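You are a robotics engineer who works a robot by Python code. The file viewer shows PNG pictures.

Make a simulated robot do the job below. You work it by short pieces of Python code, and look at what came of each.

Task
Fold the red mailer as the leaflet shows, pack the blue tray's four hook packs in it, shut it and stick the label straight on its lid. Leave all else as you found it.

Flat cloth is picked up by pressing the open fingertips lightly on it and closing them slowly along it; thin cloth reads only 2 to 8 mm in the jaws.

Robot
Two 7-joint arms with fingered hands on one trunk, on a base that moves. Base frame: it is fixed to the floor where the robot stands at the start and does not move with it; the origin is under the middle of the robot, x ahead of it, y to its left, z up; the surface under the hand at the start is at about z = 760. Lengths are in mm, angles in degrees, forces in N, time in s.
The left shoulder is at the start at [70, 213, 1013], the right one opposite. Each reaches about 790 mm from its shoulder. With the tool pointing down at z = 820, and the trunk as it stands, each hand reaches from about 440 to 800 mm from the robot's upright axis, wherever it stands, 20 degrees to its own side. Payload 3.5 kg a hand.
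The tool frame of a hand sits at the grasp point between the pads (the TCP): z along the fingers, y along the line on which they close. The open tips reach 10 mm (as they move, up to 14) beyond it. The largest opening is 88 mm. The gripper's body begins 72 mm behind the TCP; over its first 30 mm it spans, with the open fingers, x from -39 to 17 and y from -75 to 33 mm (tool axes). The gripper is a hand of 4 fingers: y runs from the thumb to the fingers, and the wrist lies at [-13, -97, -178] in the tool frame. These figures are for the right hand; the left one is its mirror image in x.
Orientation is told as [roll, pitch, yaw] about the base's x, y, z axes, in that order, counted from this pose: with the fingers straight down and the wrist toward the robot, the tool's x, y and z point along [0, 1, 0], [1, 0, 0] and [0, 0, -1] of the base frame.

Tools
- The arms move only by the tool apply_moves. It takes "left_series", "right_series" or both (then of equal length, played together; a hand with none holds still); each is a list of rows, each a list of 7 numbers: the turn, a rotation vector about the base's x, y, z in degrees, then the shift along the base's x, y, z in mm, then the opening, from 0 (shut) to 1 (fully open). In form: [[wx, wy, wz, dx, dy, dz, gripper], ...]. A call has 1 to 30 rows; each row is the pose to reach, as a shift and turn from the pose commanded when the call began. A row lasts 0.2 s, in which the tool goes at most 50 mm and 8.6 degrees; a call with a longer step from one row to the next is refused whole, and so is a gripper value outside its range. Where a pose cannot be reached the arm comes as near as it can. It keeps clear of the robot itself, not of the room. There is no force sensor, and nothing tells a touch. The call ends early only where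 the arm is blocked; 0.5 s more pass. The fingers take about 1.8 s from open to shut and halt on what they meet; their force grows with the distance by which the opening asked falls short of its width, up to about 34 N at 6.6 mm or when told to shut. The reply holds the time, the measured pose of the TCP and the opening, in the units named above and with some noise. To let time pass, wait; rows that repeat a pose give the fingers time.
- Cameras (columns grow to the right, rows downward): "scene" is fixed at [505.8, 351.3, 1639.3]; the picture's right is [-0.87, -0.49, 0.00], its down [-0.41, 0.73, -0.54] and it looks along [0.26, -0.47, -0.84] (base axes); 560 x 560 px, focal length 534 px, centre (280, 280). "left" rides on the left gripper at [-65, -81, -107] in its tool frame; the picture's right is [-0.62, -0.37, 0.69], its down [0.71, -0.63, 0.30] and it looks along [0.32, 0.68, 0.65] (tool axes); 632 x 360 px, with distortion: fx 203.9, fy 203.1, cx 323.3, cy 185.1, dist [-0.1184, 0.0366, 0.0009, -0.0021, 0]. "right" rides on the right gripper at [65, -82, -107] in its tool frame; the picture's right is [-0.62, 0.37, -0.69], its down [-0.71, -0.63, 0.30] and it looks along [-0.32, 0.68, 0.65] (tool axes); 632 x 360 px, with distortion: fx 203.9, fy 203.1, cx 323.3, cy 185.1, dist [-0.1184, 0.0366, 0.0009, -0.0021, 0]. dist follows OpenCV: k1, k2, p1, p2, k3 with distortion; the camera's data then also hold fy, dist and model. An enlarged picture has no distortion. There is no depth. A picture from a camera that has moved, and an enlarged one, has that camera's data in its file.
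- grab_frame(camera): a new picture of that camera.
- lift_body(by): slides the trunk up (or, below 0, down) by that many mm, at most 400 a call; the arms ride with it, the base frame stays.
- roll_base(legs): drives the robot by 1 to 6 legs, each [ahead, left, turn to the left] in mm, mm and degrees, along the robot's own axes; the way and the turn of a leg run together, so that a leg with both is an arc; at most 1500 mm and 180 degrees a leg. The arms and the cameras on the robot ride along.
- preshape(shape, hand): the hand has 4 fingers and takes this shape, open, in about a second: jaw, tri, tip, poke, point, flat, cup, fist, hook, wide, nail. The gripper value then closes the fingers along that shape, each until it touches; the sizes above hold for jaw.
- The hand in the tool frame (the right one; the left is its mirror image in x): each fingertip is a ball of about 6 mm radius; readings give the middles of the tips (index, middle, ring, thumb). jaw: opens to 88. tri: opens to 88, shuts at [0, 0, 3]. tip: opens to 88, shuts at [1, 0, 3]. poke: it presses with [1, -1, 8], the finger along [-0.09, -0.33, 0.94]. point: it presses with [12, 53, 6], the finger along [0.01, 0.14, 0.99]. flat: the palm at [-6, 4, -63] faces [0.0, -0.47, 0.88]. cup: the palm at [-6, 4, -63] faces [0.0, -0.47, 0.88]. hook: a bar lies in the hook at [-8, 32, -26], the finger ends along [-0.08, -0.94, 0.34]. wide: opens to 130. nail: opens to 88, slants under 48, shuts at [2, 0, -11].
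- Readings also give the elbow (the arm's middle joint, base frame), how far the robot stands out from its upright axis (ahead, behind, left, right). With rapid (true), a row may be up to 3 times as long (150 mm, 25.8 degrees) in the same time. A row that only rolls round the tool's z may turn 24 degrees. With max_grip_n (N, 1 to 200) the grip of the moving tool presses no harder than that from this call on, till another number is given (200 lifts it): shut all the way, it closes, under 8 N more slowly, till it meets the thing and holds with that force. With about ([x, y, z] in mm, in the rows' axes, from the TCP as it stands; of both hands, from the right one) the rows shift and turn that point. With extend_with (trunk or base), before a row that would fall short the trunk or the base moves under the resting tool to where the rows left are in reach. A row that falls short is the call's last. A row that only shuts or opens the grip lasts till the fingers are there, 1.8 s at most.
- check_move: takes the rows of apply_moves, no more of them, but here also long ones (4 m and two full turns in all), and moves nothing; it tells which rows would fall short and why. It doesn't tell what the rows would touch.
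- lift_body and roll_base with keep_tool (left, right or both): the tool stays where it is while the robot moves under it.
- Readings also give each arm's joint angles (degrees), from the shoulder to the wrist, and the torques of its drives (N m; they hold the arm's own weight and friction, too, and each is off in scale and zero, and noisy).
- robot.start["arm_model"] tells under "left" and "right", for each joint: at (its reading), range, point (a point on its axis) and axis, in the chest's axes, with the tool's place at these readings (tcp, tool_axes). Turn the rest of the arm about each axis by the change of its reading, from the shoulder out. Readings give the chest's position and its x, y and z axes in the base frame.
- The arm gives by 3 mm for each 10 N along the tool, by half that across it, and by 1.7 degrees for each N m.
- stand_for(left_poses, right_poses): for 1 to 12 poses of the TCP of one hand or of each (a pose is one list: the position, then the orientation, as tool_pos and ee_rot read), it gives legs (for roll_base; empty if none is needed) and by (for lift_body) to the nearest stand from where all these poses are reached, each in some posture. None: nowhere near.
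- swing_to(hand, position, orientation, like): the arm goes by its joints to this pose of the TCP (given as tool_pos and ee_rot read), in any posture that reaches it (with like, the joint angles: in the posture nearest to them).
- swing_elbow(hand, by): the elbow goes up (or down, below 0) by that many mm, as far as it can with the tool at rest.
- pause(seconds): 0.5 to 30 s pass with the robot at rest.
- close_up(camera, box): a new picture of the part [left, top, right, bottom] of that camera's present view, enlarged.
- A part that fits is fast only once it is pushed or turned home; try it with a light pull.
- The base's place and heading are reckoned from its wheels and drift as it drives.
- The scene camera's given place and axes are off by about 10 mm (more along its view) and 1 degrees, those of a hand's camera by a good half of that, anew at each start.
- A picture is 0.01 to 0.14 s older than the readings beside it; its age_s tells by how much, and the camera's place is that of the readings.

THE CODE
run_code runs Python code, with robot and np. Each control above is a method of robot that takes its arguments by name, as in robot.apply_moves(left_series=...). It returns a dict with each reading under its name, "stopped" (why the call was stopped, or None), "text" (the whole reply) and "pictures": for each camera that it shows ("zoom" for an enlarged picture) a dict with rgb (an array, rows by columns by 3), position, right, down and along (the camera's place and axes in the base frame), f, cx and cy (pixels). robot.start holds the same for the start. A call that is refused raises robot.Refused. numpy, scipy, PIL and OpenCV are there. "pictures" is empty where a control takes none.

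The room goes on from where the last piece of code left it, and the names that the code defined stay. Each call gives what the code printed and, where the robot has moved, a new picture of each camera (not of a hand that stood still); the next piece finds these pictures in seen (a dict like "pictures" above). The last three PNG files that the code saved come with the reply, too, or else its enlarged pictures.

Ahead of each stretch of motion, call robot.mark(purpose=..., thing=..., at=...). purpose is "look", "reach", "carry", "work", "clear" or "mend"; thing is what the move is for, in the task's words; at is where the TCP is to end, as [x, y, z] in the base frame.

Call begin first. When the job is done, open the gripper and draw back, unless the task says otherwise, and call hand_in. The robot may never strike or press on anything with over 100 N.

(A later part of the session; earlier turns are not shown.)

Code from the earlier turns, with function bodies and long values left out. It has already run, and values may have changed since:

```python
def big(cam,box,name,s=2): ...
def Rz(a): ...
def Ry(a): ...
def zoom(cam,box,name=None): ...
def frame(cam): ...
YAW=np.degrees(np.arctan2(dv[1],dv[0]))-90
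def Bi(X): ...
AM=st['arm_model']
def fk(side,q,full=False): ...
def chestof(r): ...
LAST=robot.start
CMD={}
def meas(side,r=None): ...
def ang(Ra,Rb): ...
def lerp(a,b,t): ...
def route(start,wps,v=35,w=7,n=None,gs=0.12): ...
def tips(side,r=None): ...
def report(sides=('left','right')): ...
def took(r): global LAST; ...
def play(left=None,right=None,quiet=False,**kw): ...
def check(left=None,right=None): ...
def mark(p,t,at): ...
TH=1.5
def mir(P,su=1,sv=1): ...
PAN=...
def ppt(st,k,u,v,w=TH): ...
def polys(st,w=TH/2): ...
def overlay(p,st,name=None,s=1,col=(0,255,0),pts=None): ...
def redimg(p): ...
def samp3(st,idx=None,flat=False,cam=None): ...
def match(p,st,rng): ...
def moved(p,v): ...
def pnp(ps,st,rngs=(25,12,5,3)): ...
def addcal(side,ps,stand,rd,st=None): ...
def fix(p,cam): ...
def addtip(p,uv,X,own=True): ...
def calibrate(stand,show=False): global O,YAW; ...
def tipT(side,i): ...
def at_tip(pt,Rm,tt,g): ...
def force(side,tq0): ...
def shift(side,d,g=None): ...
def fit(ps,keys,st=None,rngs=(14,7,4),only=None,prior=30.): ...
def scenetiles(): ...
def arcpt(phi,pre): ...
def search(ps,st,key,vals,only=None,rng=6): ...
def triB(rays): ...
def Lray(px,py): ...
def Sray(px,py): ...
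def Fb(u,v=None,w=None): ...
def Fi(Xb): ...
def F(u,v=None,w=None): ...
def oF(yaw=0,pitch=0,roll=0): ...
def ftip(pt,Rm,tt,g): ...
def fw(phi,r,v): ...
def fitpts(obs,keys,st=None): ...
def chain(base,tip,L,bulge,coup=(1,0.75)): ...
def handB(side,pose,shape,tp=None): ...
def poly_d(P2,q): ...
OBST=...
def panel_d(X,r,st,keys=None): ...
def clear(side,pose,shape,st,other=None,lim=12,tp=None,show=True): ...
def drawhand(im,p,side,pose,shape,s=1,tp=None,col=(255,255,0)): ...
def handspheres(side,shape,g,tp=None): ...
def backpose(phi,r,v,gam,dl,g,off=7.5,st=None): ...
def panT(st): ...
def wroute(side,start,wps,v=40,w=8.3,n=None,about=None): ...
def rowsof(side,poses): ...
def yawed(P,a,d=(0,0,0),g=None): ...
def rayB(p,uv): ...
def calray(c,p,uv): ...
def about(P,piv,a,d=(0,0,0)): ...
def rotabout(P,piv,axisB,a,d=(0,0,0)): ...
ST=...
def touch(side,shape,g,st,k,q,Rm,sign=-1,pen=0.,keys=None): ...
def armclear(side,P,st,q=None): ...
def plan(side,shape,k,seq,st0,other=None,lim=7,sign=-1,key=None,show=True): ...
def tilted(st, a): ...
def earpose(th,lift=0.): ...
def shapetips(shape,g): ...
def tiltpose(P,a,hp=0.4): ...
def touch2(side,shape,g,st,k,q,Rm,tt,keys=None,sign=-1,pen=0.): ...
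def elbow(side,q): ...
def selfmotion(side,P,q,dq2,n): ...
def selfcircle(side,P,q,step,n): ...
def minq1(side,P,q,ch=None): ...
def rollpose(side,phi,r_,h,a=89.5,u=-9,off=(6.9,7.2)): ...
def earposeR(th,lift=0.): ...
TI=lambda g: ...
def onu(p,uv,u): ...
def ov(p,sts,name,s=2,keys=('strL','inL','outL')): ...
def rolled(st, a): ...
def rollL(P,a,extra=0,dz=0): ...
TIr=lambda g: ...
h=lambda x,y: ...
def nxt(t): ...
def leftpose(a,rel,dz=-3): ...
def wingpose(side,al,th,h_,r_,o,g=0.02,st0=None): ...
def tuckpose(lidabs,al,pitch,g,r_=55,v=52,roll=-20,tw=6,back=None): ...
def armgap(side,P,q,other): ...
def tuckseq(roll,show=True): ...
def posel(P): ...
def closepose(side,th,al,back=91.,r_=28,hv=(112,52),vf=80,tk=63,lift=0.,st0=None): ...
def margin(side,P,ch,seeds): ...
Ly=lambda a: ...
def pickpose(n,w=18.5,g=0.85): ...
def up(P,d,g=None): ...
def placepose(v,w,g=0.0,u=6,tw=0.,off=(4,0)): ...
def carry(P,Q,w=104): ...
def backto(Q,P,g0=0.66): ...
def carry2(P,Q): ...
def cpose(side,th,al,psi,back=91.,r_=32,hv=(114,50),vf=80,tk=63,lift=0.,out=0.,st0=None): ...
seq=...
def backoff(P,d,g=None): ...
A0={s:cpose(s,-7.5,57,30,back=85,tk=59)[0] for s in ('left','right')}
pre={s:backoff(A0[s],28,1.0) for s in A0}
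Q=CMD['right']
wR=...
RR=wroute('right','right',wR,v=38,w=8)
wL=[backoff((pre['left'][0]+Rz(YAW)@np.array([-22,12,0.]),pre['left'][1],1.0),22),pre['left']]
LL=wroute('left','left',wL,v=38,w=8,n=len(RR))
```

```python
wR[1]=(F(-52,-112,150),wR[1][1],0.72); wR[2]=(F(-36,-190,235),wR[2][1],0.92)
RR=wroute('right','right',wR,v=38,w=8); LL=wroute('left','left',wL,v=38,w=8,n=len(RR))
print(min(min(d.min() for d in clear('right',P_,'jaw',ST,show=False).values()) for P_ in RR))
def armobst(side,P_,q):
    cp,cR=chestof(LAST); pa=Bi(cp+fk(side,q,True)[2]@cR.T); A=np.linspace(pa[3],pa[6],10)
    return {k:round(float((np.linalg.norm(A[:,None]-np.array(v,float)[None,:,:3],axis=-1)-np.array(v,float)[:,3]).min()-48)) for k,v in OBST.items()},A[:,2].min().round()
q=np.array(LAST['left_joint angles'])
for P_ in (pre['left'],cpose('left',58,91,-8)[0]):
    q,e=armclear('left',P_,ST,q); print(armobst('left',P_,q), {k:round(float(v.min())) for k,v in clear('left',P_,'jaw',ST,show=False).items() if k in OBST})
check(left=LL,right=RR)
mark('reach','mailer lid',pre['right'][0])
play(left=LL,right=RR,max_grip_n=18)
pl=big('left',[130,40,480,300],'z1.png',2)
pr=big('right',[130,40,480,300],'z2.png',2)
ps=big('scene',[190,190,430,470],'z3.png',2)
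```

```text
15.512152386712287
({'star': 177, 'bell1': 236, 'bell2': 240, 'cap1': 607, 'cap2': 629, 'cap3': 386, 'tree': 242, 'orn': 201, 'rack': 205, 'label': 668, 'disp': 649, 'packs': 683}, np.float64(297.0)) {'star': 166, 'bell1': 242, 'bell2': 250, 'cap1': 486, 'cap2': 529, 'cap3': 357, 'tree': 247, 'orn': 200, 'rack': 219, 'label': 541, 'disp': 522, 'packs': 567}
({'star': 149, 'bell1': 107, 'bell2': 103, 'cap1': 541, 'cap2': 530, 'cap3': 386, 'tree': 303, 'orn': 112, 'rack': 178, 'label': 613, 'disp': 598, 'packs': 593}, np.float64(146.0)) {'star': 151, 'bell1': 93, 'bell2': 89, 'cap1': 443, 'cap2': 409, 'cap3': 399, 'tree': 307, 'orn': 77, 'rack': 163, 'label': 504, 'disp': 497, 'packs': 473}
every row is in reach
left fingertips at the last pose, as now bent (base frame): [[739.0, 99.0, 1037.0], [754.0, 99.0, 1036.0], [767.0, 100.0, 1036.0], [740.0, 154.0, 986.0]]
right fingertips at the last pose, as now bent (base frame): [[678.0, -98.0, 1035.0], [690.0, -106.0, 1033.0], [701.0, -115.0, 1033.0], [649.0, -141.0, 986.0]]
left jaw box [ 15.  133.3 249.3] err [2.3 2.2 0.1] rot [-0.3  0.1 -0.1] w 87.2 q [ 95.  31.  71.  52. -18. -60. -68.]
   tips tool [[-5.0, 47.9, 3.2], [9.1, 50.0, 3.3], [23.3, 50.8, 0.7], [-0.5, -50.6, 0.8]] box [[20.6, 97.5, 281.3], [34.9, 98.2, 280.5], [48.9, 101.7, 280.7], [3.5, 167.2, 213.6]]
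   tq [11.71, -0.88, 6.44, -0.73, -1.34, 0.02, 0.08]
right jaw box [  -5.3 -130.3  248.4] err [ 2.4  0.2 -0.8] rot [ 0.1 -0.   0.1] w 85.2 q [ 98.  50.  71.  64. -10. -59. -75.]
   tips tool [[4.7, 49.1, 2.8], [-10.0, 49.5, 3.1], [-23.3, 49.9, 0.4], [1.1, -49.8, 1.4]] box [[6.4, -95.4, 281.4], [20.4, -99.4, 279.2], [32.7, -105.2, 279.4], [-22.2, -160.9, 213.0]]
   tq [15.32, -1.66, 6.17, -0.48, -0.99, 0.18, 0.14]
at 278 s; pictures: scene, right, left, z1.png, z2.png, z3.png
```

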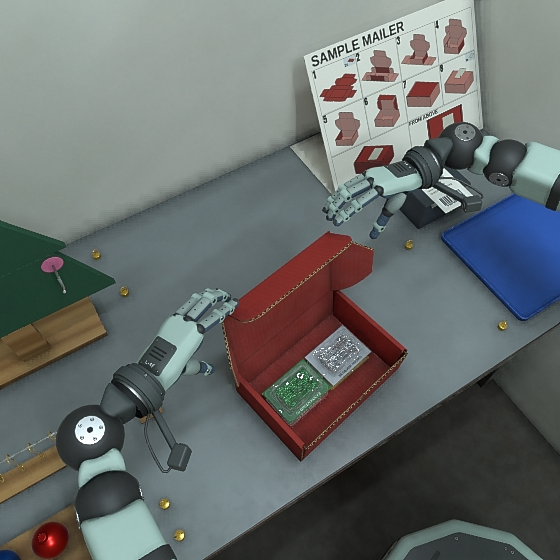

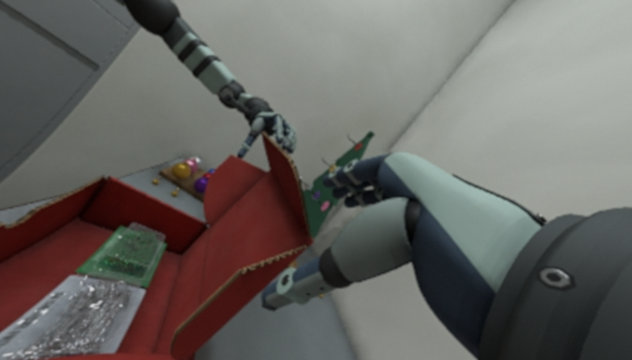

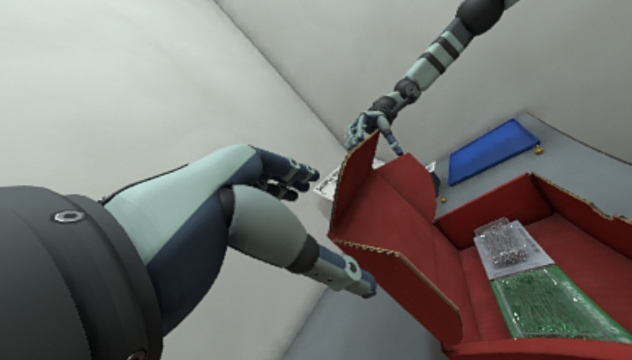

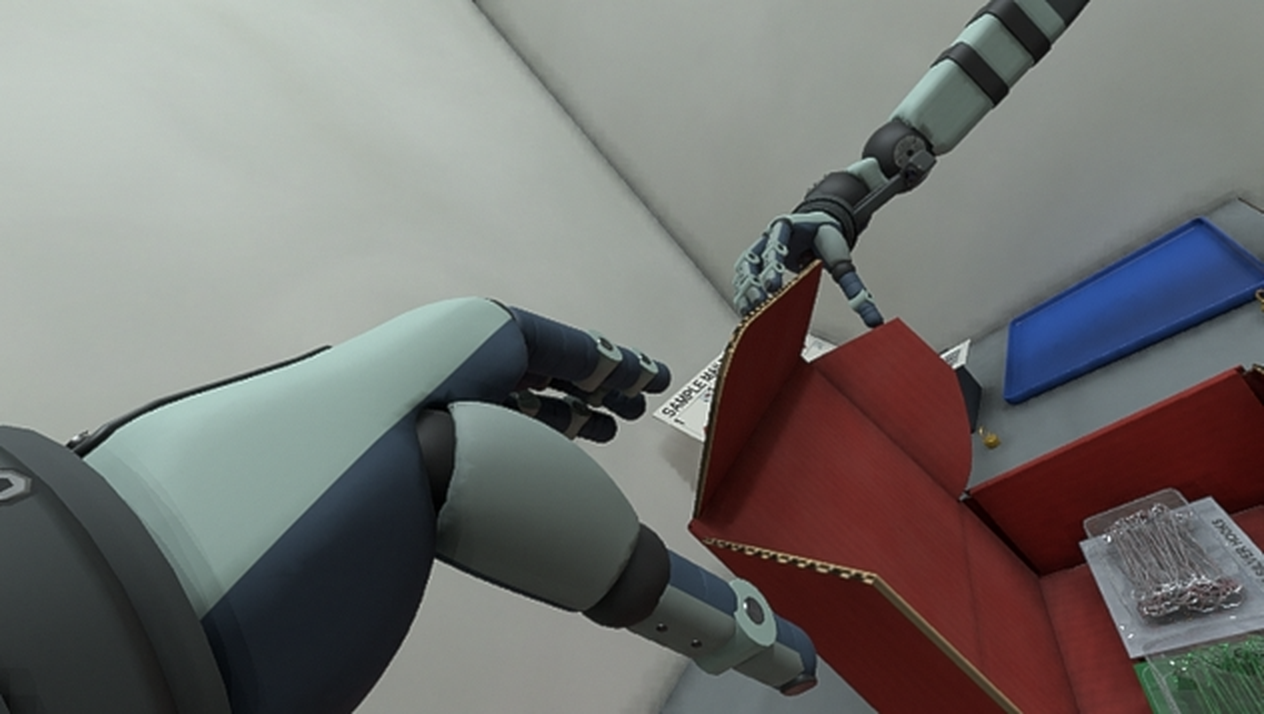

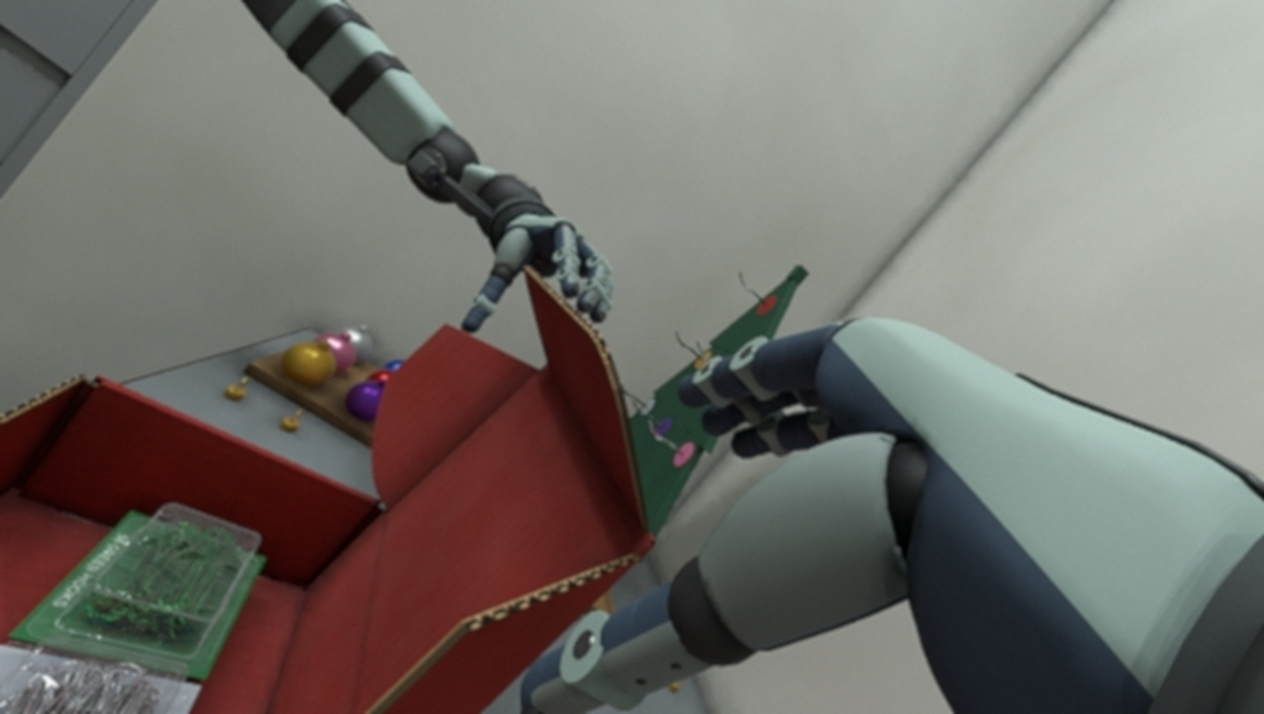

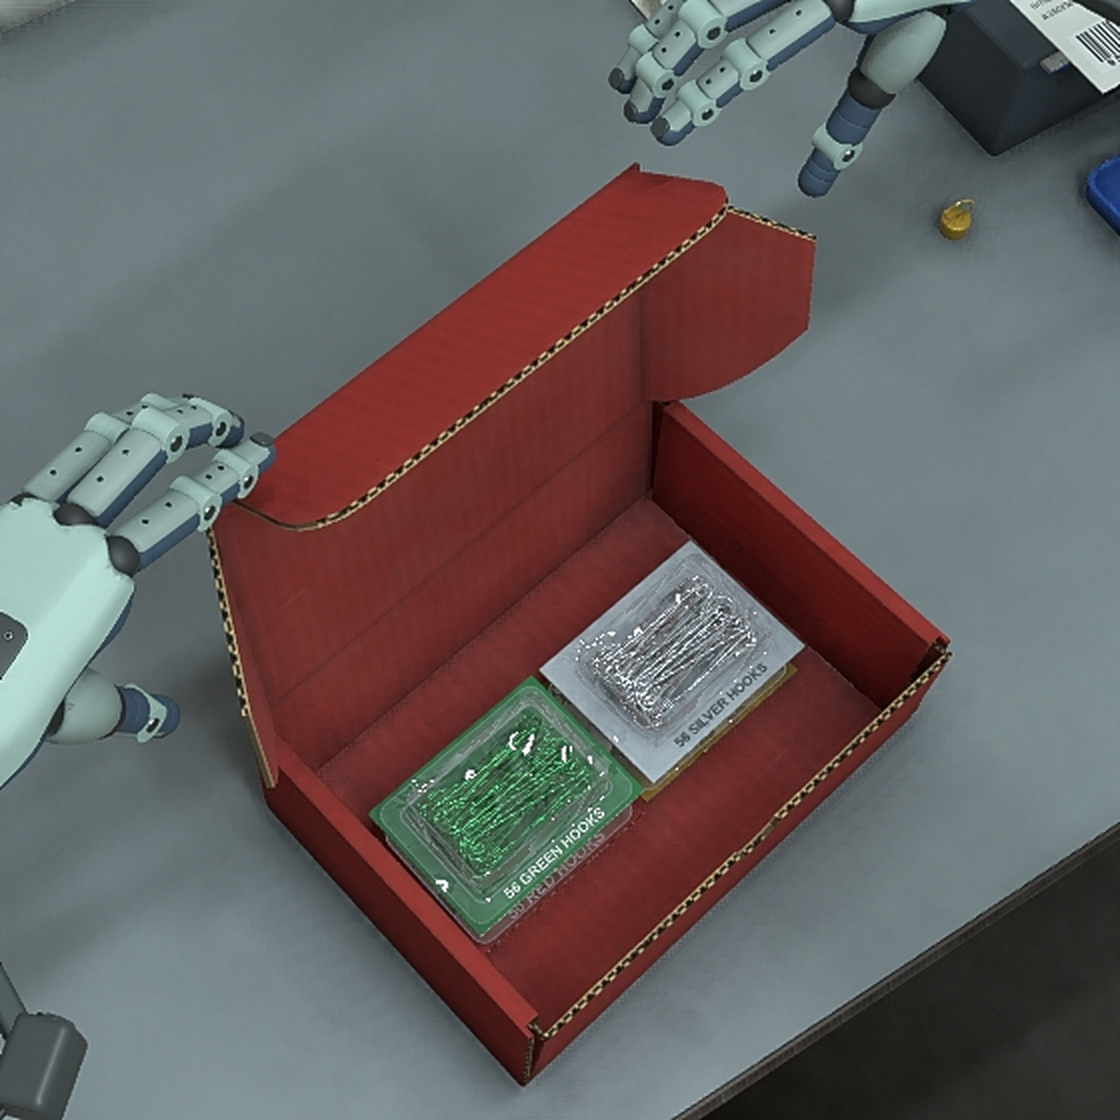

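```python
obs=[(pl,'wingL',(279,175.4,.75),h(876,574)),(pl,'lid',(310.3,106.3,.75),h(690,526)),(pl,'wingR',(279,-175.4,.75),h(897,319)),(pl,'wingR',(159.6,-106.3,.75),h(962,497)),
(pr,'wingR',(279,-175.4,.75),h(465,625)),(pr,'lid',(310.3,-106.3,.75),h(653,540)),(pr,'wingL',(279,175.4,.75),h(446,324)),(pr,'wingL',(159.6,106.3,.75),h(383,505)),
(ps,'wingR',(279,-175.4,.75),h(815,238)),(ps,'wingL',(279,175.4,.75),h(244,714)),(ps,'lid',(310.3,-106.3,.75),h(636,164)),(ps,'wingR',(224.3,-175.4,.75),h(808,328)),(ps,'wingL',(224.3,175.4,.75),h(272,786))]
s1=fitpts(obs,['back','lid','wingL','wingR'],ST); print(s1)
s2=fitpts(obs[:8],['back','lid','wingL','wingR','dv','dw'],ST); print(s2)
```

```text
{'back': 85.8, 'lid': -3.8, 'wingL': 59.5, 'wingR': 55.1} [-1.  -3.6  1.9 -2.6  0.  -2.3 -1.7  0.3  0.  -0.2 -1.5  3.   0.2 -0.3  1.3  3.1 -0.2 -0.1 -1.1  0.3 -0.8  0.   0.5 -0.6 -2.   1.3]
{'front': 85.69308127147738, 'back': 85.79218188317358, 'lid': -3.7975211050661475, 'tuck': 58.95294521014698, 'eFL': 90, 'eBL': 90, 'wingL': 59.51487057168128, 'outL': 90.5, 'strL': 90, 'inL': 89.5, 'eFR': 90, 'eBR': 90, 'wingR': 55.094538960264, 'outR': 90.5, 'strR': 90, 'inR': 89.5, 'du': -69.896521341419, 'dv': 5.93825413371748, 'dyaw': -4.477578013479649, 'pitch': 0.0, 'roll': 0.0, 'dw': 0.0}
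{'back': 86.5, 'lid': -4.8, 'wingL': 59.4, 'wingR': 53.3, 'dv': 8.5, 'dw': -0.3} [-0.7 -0.3  1.2 -0.4 -0.4 -1.7 -0.7  1.1  1.3 -0.7 -3.4  1.  -0.  -0.9  0.6  1.9]
{'front': 85.69308127147738, 'back': 86.46993601526215, 'lid': -4.797587499320685, 'tuck': 58.95294521014698, 'eFL': 90, 'eBL': 90, 'wingL': 59.435067271641124, 'outL': 90.5, 'strL': 90, 'inL': 89.5, 'eFR': 90, 'eBR': 90, 'wingR': 53.305463454196726, 'outR': 90.5, 'strR': 90, 'inR': 89.5, 'du': -69.896521341419, 'dv': 8.53401550422101, 'dyaw': -4.477578013479649, 'pitch': 0.0, 'roll': 0.0, 'dw': -0.29922502824272346}
at 278 s; pictures: none, as the robot has not moved
```

```python
S0=dict(ST,dv=7.0)
seq1=[(-7.5,57,30,85,59),(-6,64,29,85.5,59),(-4,72,27,86,59),(-1,80,25,88,59),(2,86,22,90,59),(6,90,20,91,59),(10,91,18,91,59)]
R1={s:[cpose(s,th,al,psi,back=b,tk=tk,st0=S0)[0] for th,al,psi,b,tk in seq1] for s in ('left','right')}
for s in R1: R1[s]=[backoff(R1[s][0],14,0.95),backoff(R1[s][0],4,0.9)]+R1[s]
check(left=R1['left'],right=R1['right'])
mark('work','mailer lid and its wings',R1['right'][-1][0])
play(left=R1['left'],right=R1['right'])
pl=big('left',[250,80,600,350],'z1.png',2)
pr=big('right',[30,80,380,350],'z2.png',2)
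ps=big('scene',[190,190,430,470],'z3.png',2)
```

```text
every row is in reach
left fingertips at the last pose, as now bent (base frame): [[677.0, 90.0, 1023.0], [691.0, 88.0, 1024.0], [705.0, 89.0, 1024.0], [675.0, 137.0, 937.0]]
right fingertips at the last pose, as now bent (base frame): [[633.0, -52.0, 1023.0], [647.0, -59.0, 1022.0], [657.0, -68.0, 1022.0], [605.0, -89.0, 936.0]]
left jaw box [-48.9 105.5 219.1] err [-2.3  1.8  1.5] rot [ 0.4 -0.   0. ] w 66.3 q [ 85.  42.  73.  78. -34. -42. -74.]
   tips tool [[-5.2, 38.7, 3.0], [9.1, 37.6, 2.9], [23.1, 38.7, 1.2], [0.2, -42.3, 1.7]] box [[-47.0, 84.8, 252.4], [-33.2, 87.6, 249.8], [-19.4, 90.8, 249.9], [-55.9, 122.8, 181.2]]
   tq [10.63, -0.13, 7.71, 0.74, -1.62, -0.01, 0.14]
right jaw box [-61.3 -90.2 217.8] err [0.7 2.  0.2] rot [-0.1  0.2 -0.4] w 60.8 q [ 82.  59.  77.  86. -30. -44. -78.]
   tips tool [[5.3, 34.1, 4.5], [-8.5, 33.0, 3.3], [-23.4, 34.3, 0.4], [0.0, -32.1, 2.8]] box [[-56.9, -70.8, 246.4], [-44.4, -76.6, 244.4], [-30.7, -83.2, 245.1], [-68.6, -100.8, 188.3]]
   tq [12.68, 0.35, 6.54, 1.15, -0.95, 0.05, 0.12]
at 281 s; pictures: scene, right, left, z1.png, z2.png, z3.png
```

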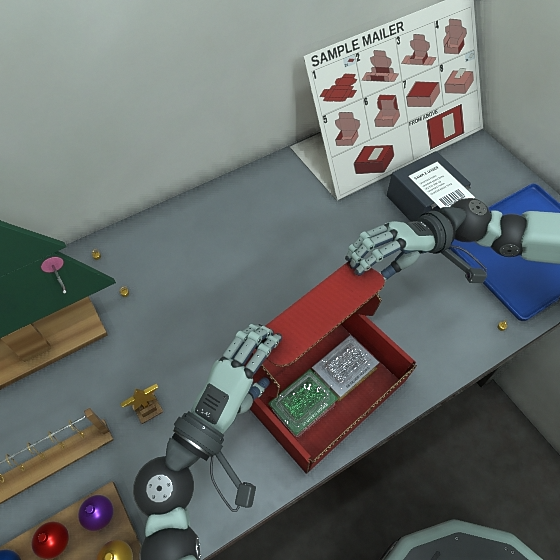

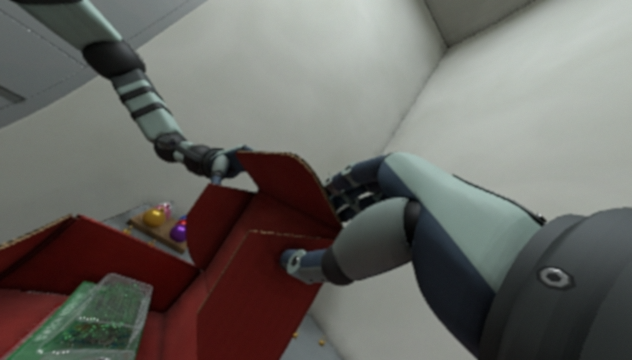

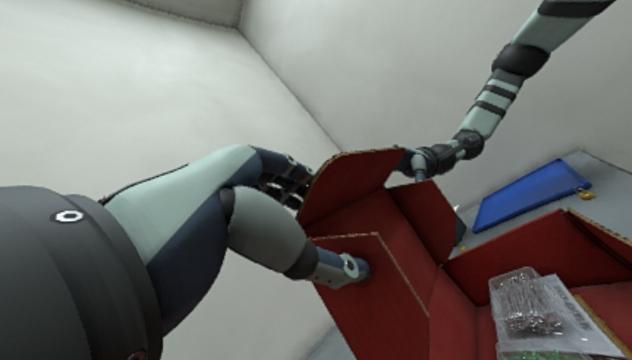

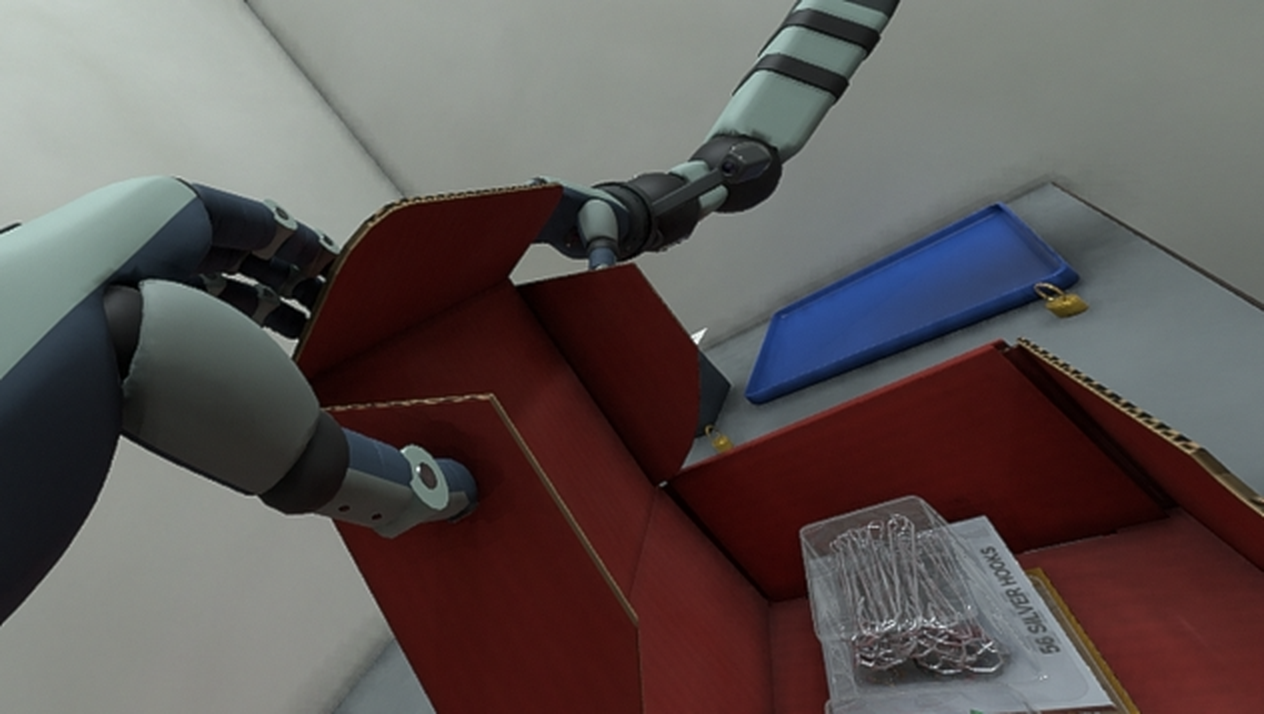

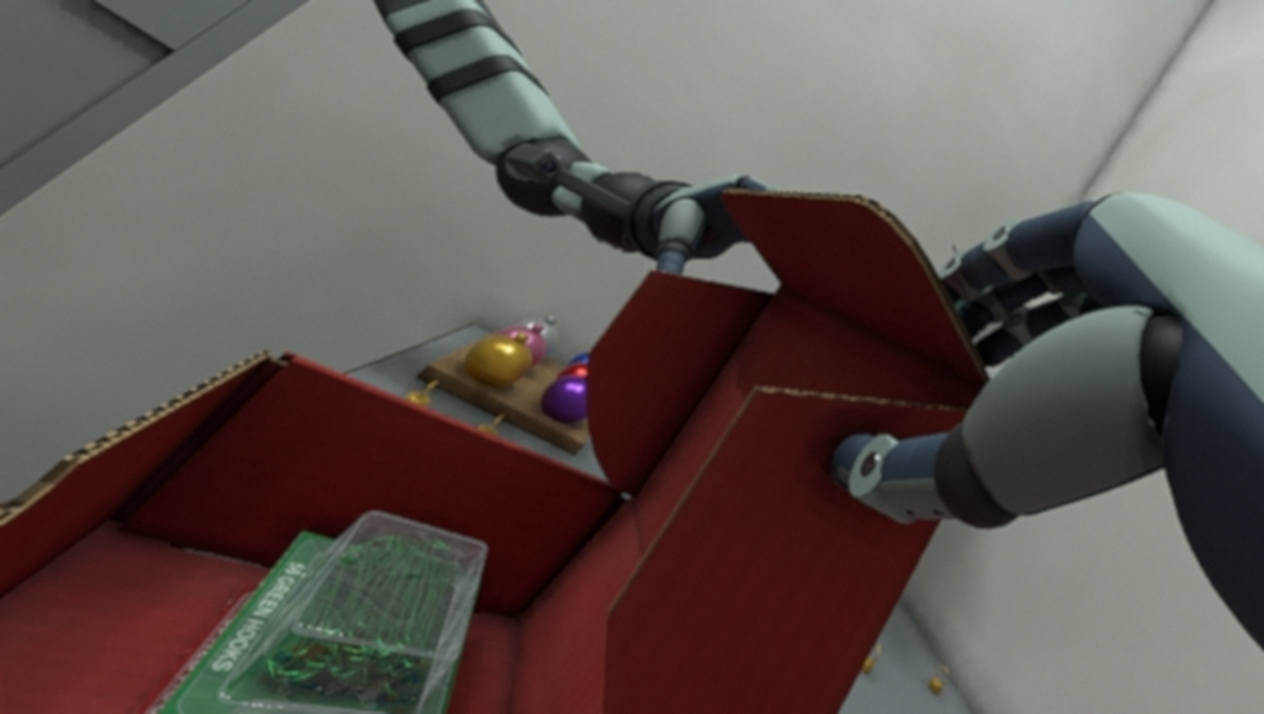

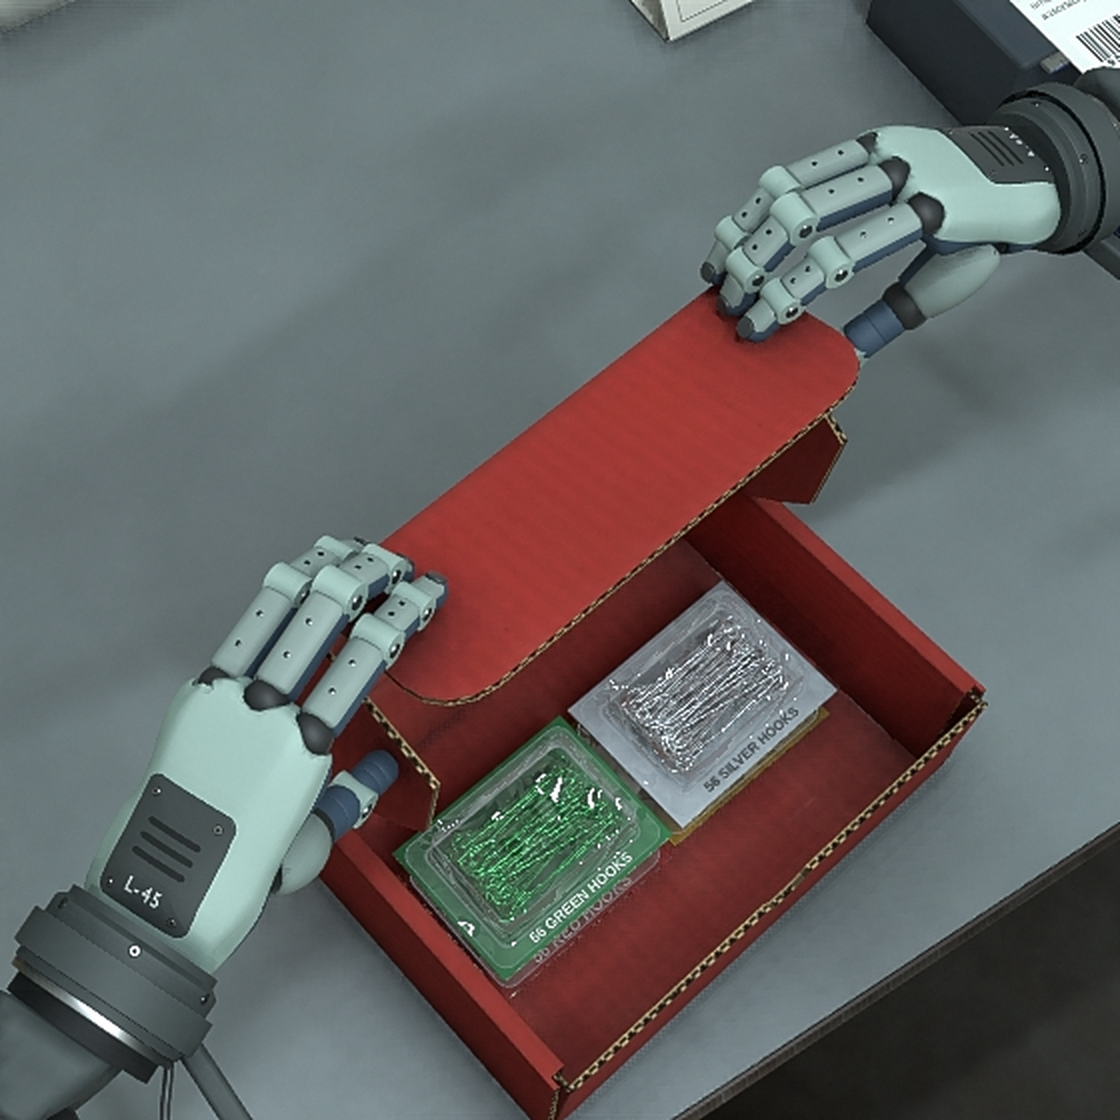

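```python
obs=[(pl,'wingL',(279,175.4,.75),h(492,396)),(pl,'wingL',(224.3,175.4,.75),h(638,625)),(pl,'wingR',(279,-175.4,.75),h(636,264)),(pl,'wingR',(159.6,-106.3,.75),h(663,485)),(pl,'lid',(310.3,-106.3,.75),h(511,281)),(pl,'front',(-156.6,-114.5,.75),h(1021,340)),(pl,'tuck',(383,-79.7,.75),h(545,181)),(pl,'tuck',(383,79.7,.75),h(403,200)),
(pr,'wingR',(279,-175.4,.75),h(757,388)),(pr,'wingR',(224.3,-175.4,.75),h(610,609)),(pr,'wingL',(279,175.4,.75),h(653,270)),(pr,'wingL',(159.6,106.3,.75),h(628,495)),(pr,'front',(-156.6,114.5,.75),h(267,352)),(pr,'tuck',(383,-79.7,.75),h(858,197)),
(ps,'wingR',(279,-175.4,.75),h(846,439)),(ps,'wingL',(279,175.4,.75),h(438,785)),(ps,'wingR',(224.3,-175.4,.75),h(812,502)),(ps,'front',(-156.6,-114.5,.75),h(986,704)),(ps,'front',(-156.6,114.5,.75),h(566,1087))]
s1=fitpts(obs,['du','dv','dyaw','back','lid','wingL','wingR','tuck'],dict(ST,back=90,lid=5,wingL=90,wingR=90,du=-90))
overlay(ps,s1,'z3.png',2); overlay(pl,s1,'z1.png',2); overlay(pr,s1,'z2.png',2)
for s in ('left','right'):
    print(Fi(Bi(tips(s))).round(1))
    clear(s,(*meas(s),CMD[s][2]),'jaw',s1,tp=np.array(LAST[s+'_fingertips']))
print(CMD['left'][2],CMD['right'][2])
```

```text
{'du': -90.2, 'dv': 12.9, 'dyaw': -5.6, 'back': 87.4, 'lid': 7.9, 'wingL': 92.4, 'wingR': 96.3, 'tuck': 67.6} [-1.1 -1.1 -1.1 -3.8 -1.6 -1.6 -4.7 -0.2 -1.5 -2.1 -1.7 -0.8  6.  -0.6  0.5 -2.2  1.5  0.3  0.5  1.5 -0.3 -0.6  3.5  1.4  1.9 -0.3  1.8 -1.2 -0.7
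  2.8 -2.9  2.7  0.7  1.7 -0.2  1.3  0.8  3.8]
[[ 16.6  80.4 252.4]
 [ 30.2  84.3 249.8]
 [ 43.7  88.6 249.9]
 [  4.8 117.6 181.2]]
    left lid:tip2 12 | tuck:tip0 3,tip1 5,mid0 9,tip2 9 | wingL:tip3 1
[[  18.9  -75.5  246.4]
 [  31.8  -80.3  244.4]
 [  46.   -85.8  245.1]
 [   9.6 -106.3  188.3]]
    right lid:tip2 6,tip1 12 | tuck:tip0 -1,tip1 1,mid0 4,tip2 6 | wingR:tip3 1
0.7317961568424829 0.731999016939104
at 281 s; pictures: z3.png, z1.png, z2.png
```

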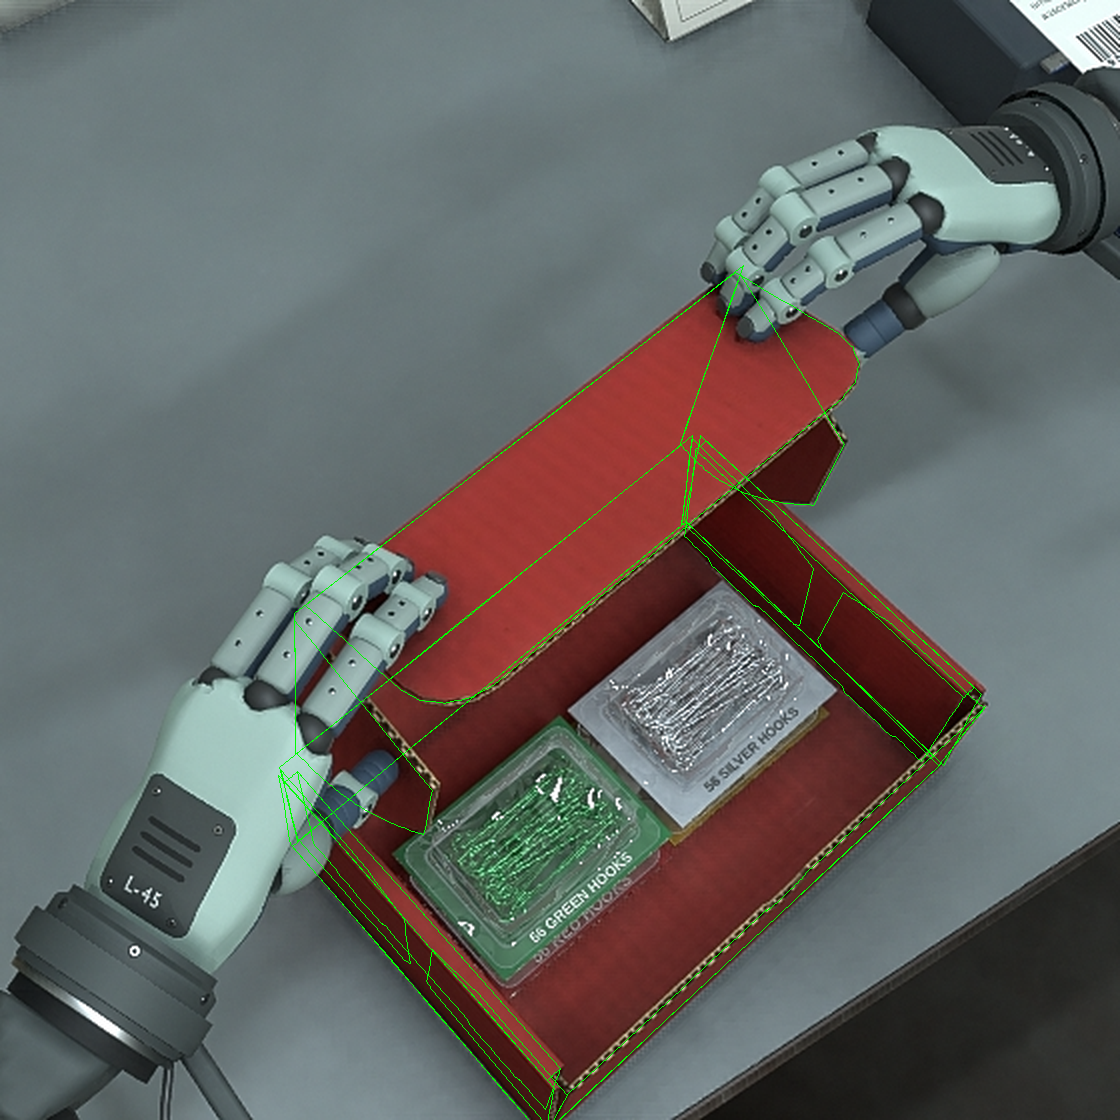

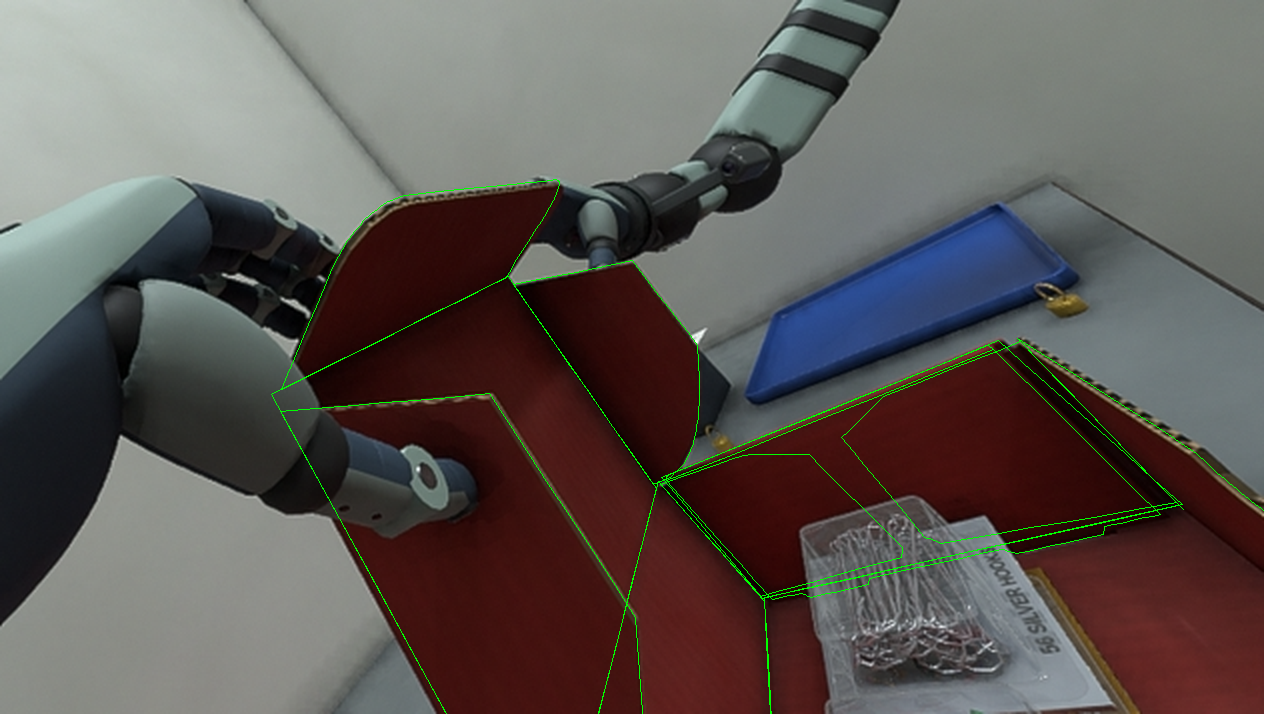

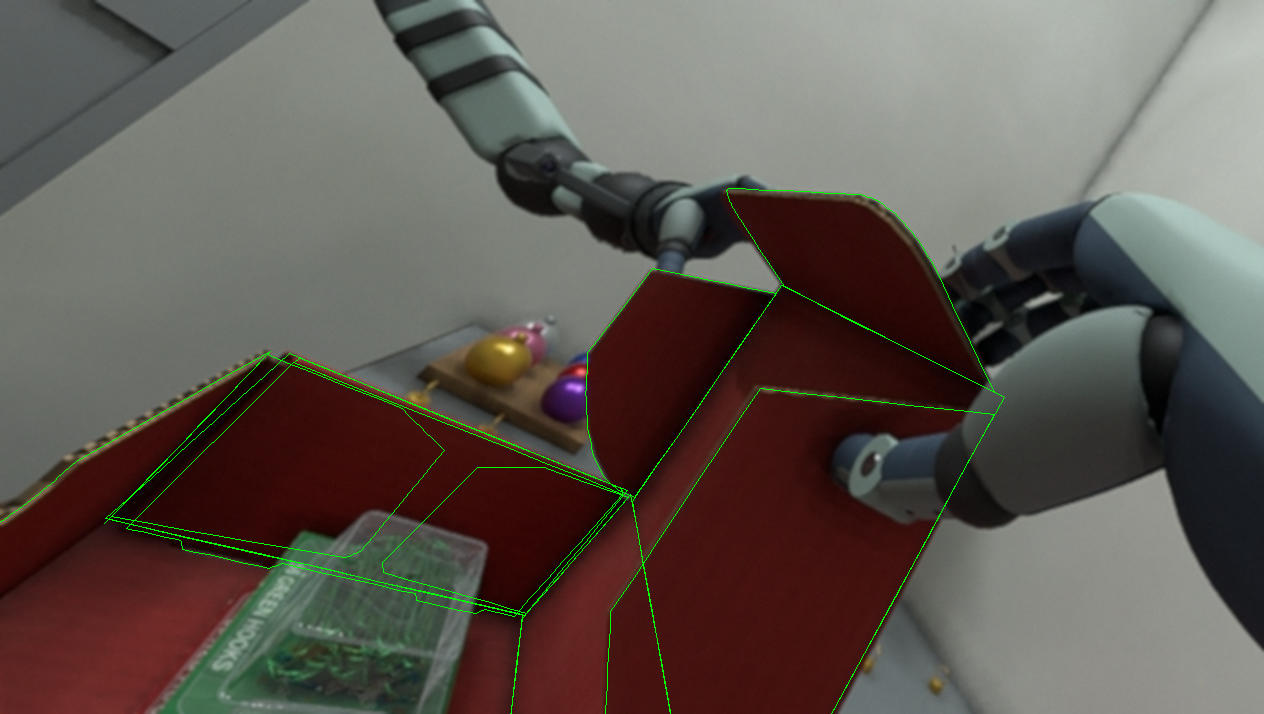

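```python
g=robot.grab_frame(camera='left')
print(g['text'][:1500]); print({k:v for k,v in g.items() if k not in('pictures','text')})
for s in R1: print([round(p[2],3) for p in R1[s]])
```

```text
taken
{'stopped': None, 'taken': ''}
[0.95, 0.9, 0.875, 0.845, 0.813, 0.776, 0.753, 0.738, 0.732]
[0.95, 0.9, 0.877, 0.847, 0.815, 0.777, 0.751, 0.737, 0.732]
at 281 s; pictures: none, as the robot has not moved
```

```python
r=check(left=[CMD['left']],right=[CMD['right']])
print({k:v for k,v in r.items() if k not in('pictures','text')})
```

```text
every row is in reach
left fingertips at the last pose, as now bent (base frame): [[676.0, 94.0, 1015.0], [690.0, 94.0, 1013.0], [704.0, 94.0, 1013.0], [675.0, 132.0, 945.0]]
right fingertips at the last pose, as now bent (base frame): [[629.0, -56.0, 1008.0], [640.0, -64.0, 1006.0], [651.0, -74.0, 1006.0], [613.0, -80.0, 955.0]]
{'stopped': None, 'every row is in reach': '', 'left fingertips at the last pose, as now bent (base frame)': [[676.0, 94.0, 1015.0], [690.0, 94.0, 1013.0], [704.0, 94.0, 1013.0], [675.0, 132.0, 945.0]], 'right fingertips at the last pose, as now bent (base frame)': [[629.0, -56.0, 1008.0], [640.0, -64.0, 1006.0], [651.0, -74.0, 1006.0], [613.0, -80.0, 955.0]]}
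at 281 s; pictures: scene
```

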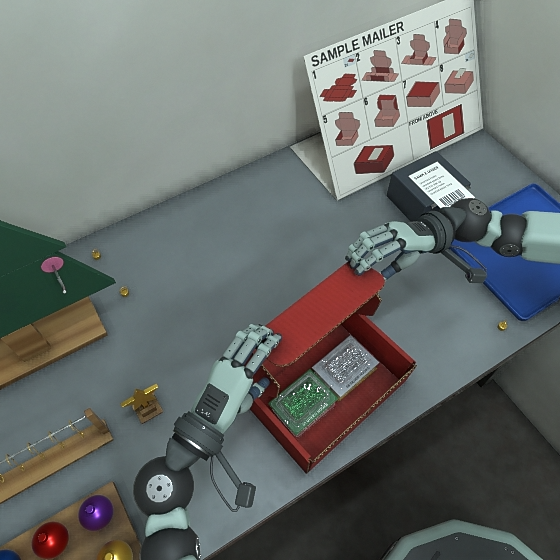

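```python
TL=np.array(r['left fingertips at the last pose, as now bent (base frame)']); TR=np.array(r['right fingertips at the last pose, as now bent (base frame)'])
pl=zoom('left',[250,80,600,350]); pr=zoom('right',[30,80,380,350]); ps=zoom('scene',[190,190,430,470])
overlay(ps,s1,'z3.png',2,pts=np.r_[TL,TR]); overlay(pl,s1,'z1.png',2,pts=np.r_[TL,TR]); overlay(pr,s1,'z2.png',2,pts=np.r_[TL,TR])
```

```text
at 281 s; pictures: z3.png, z1.png, z2.png
```

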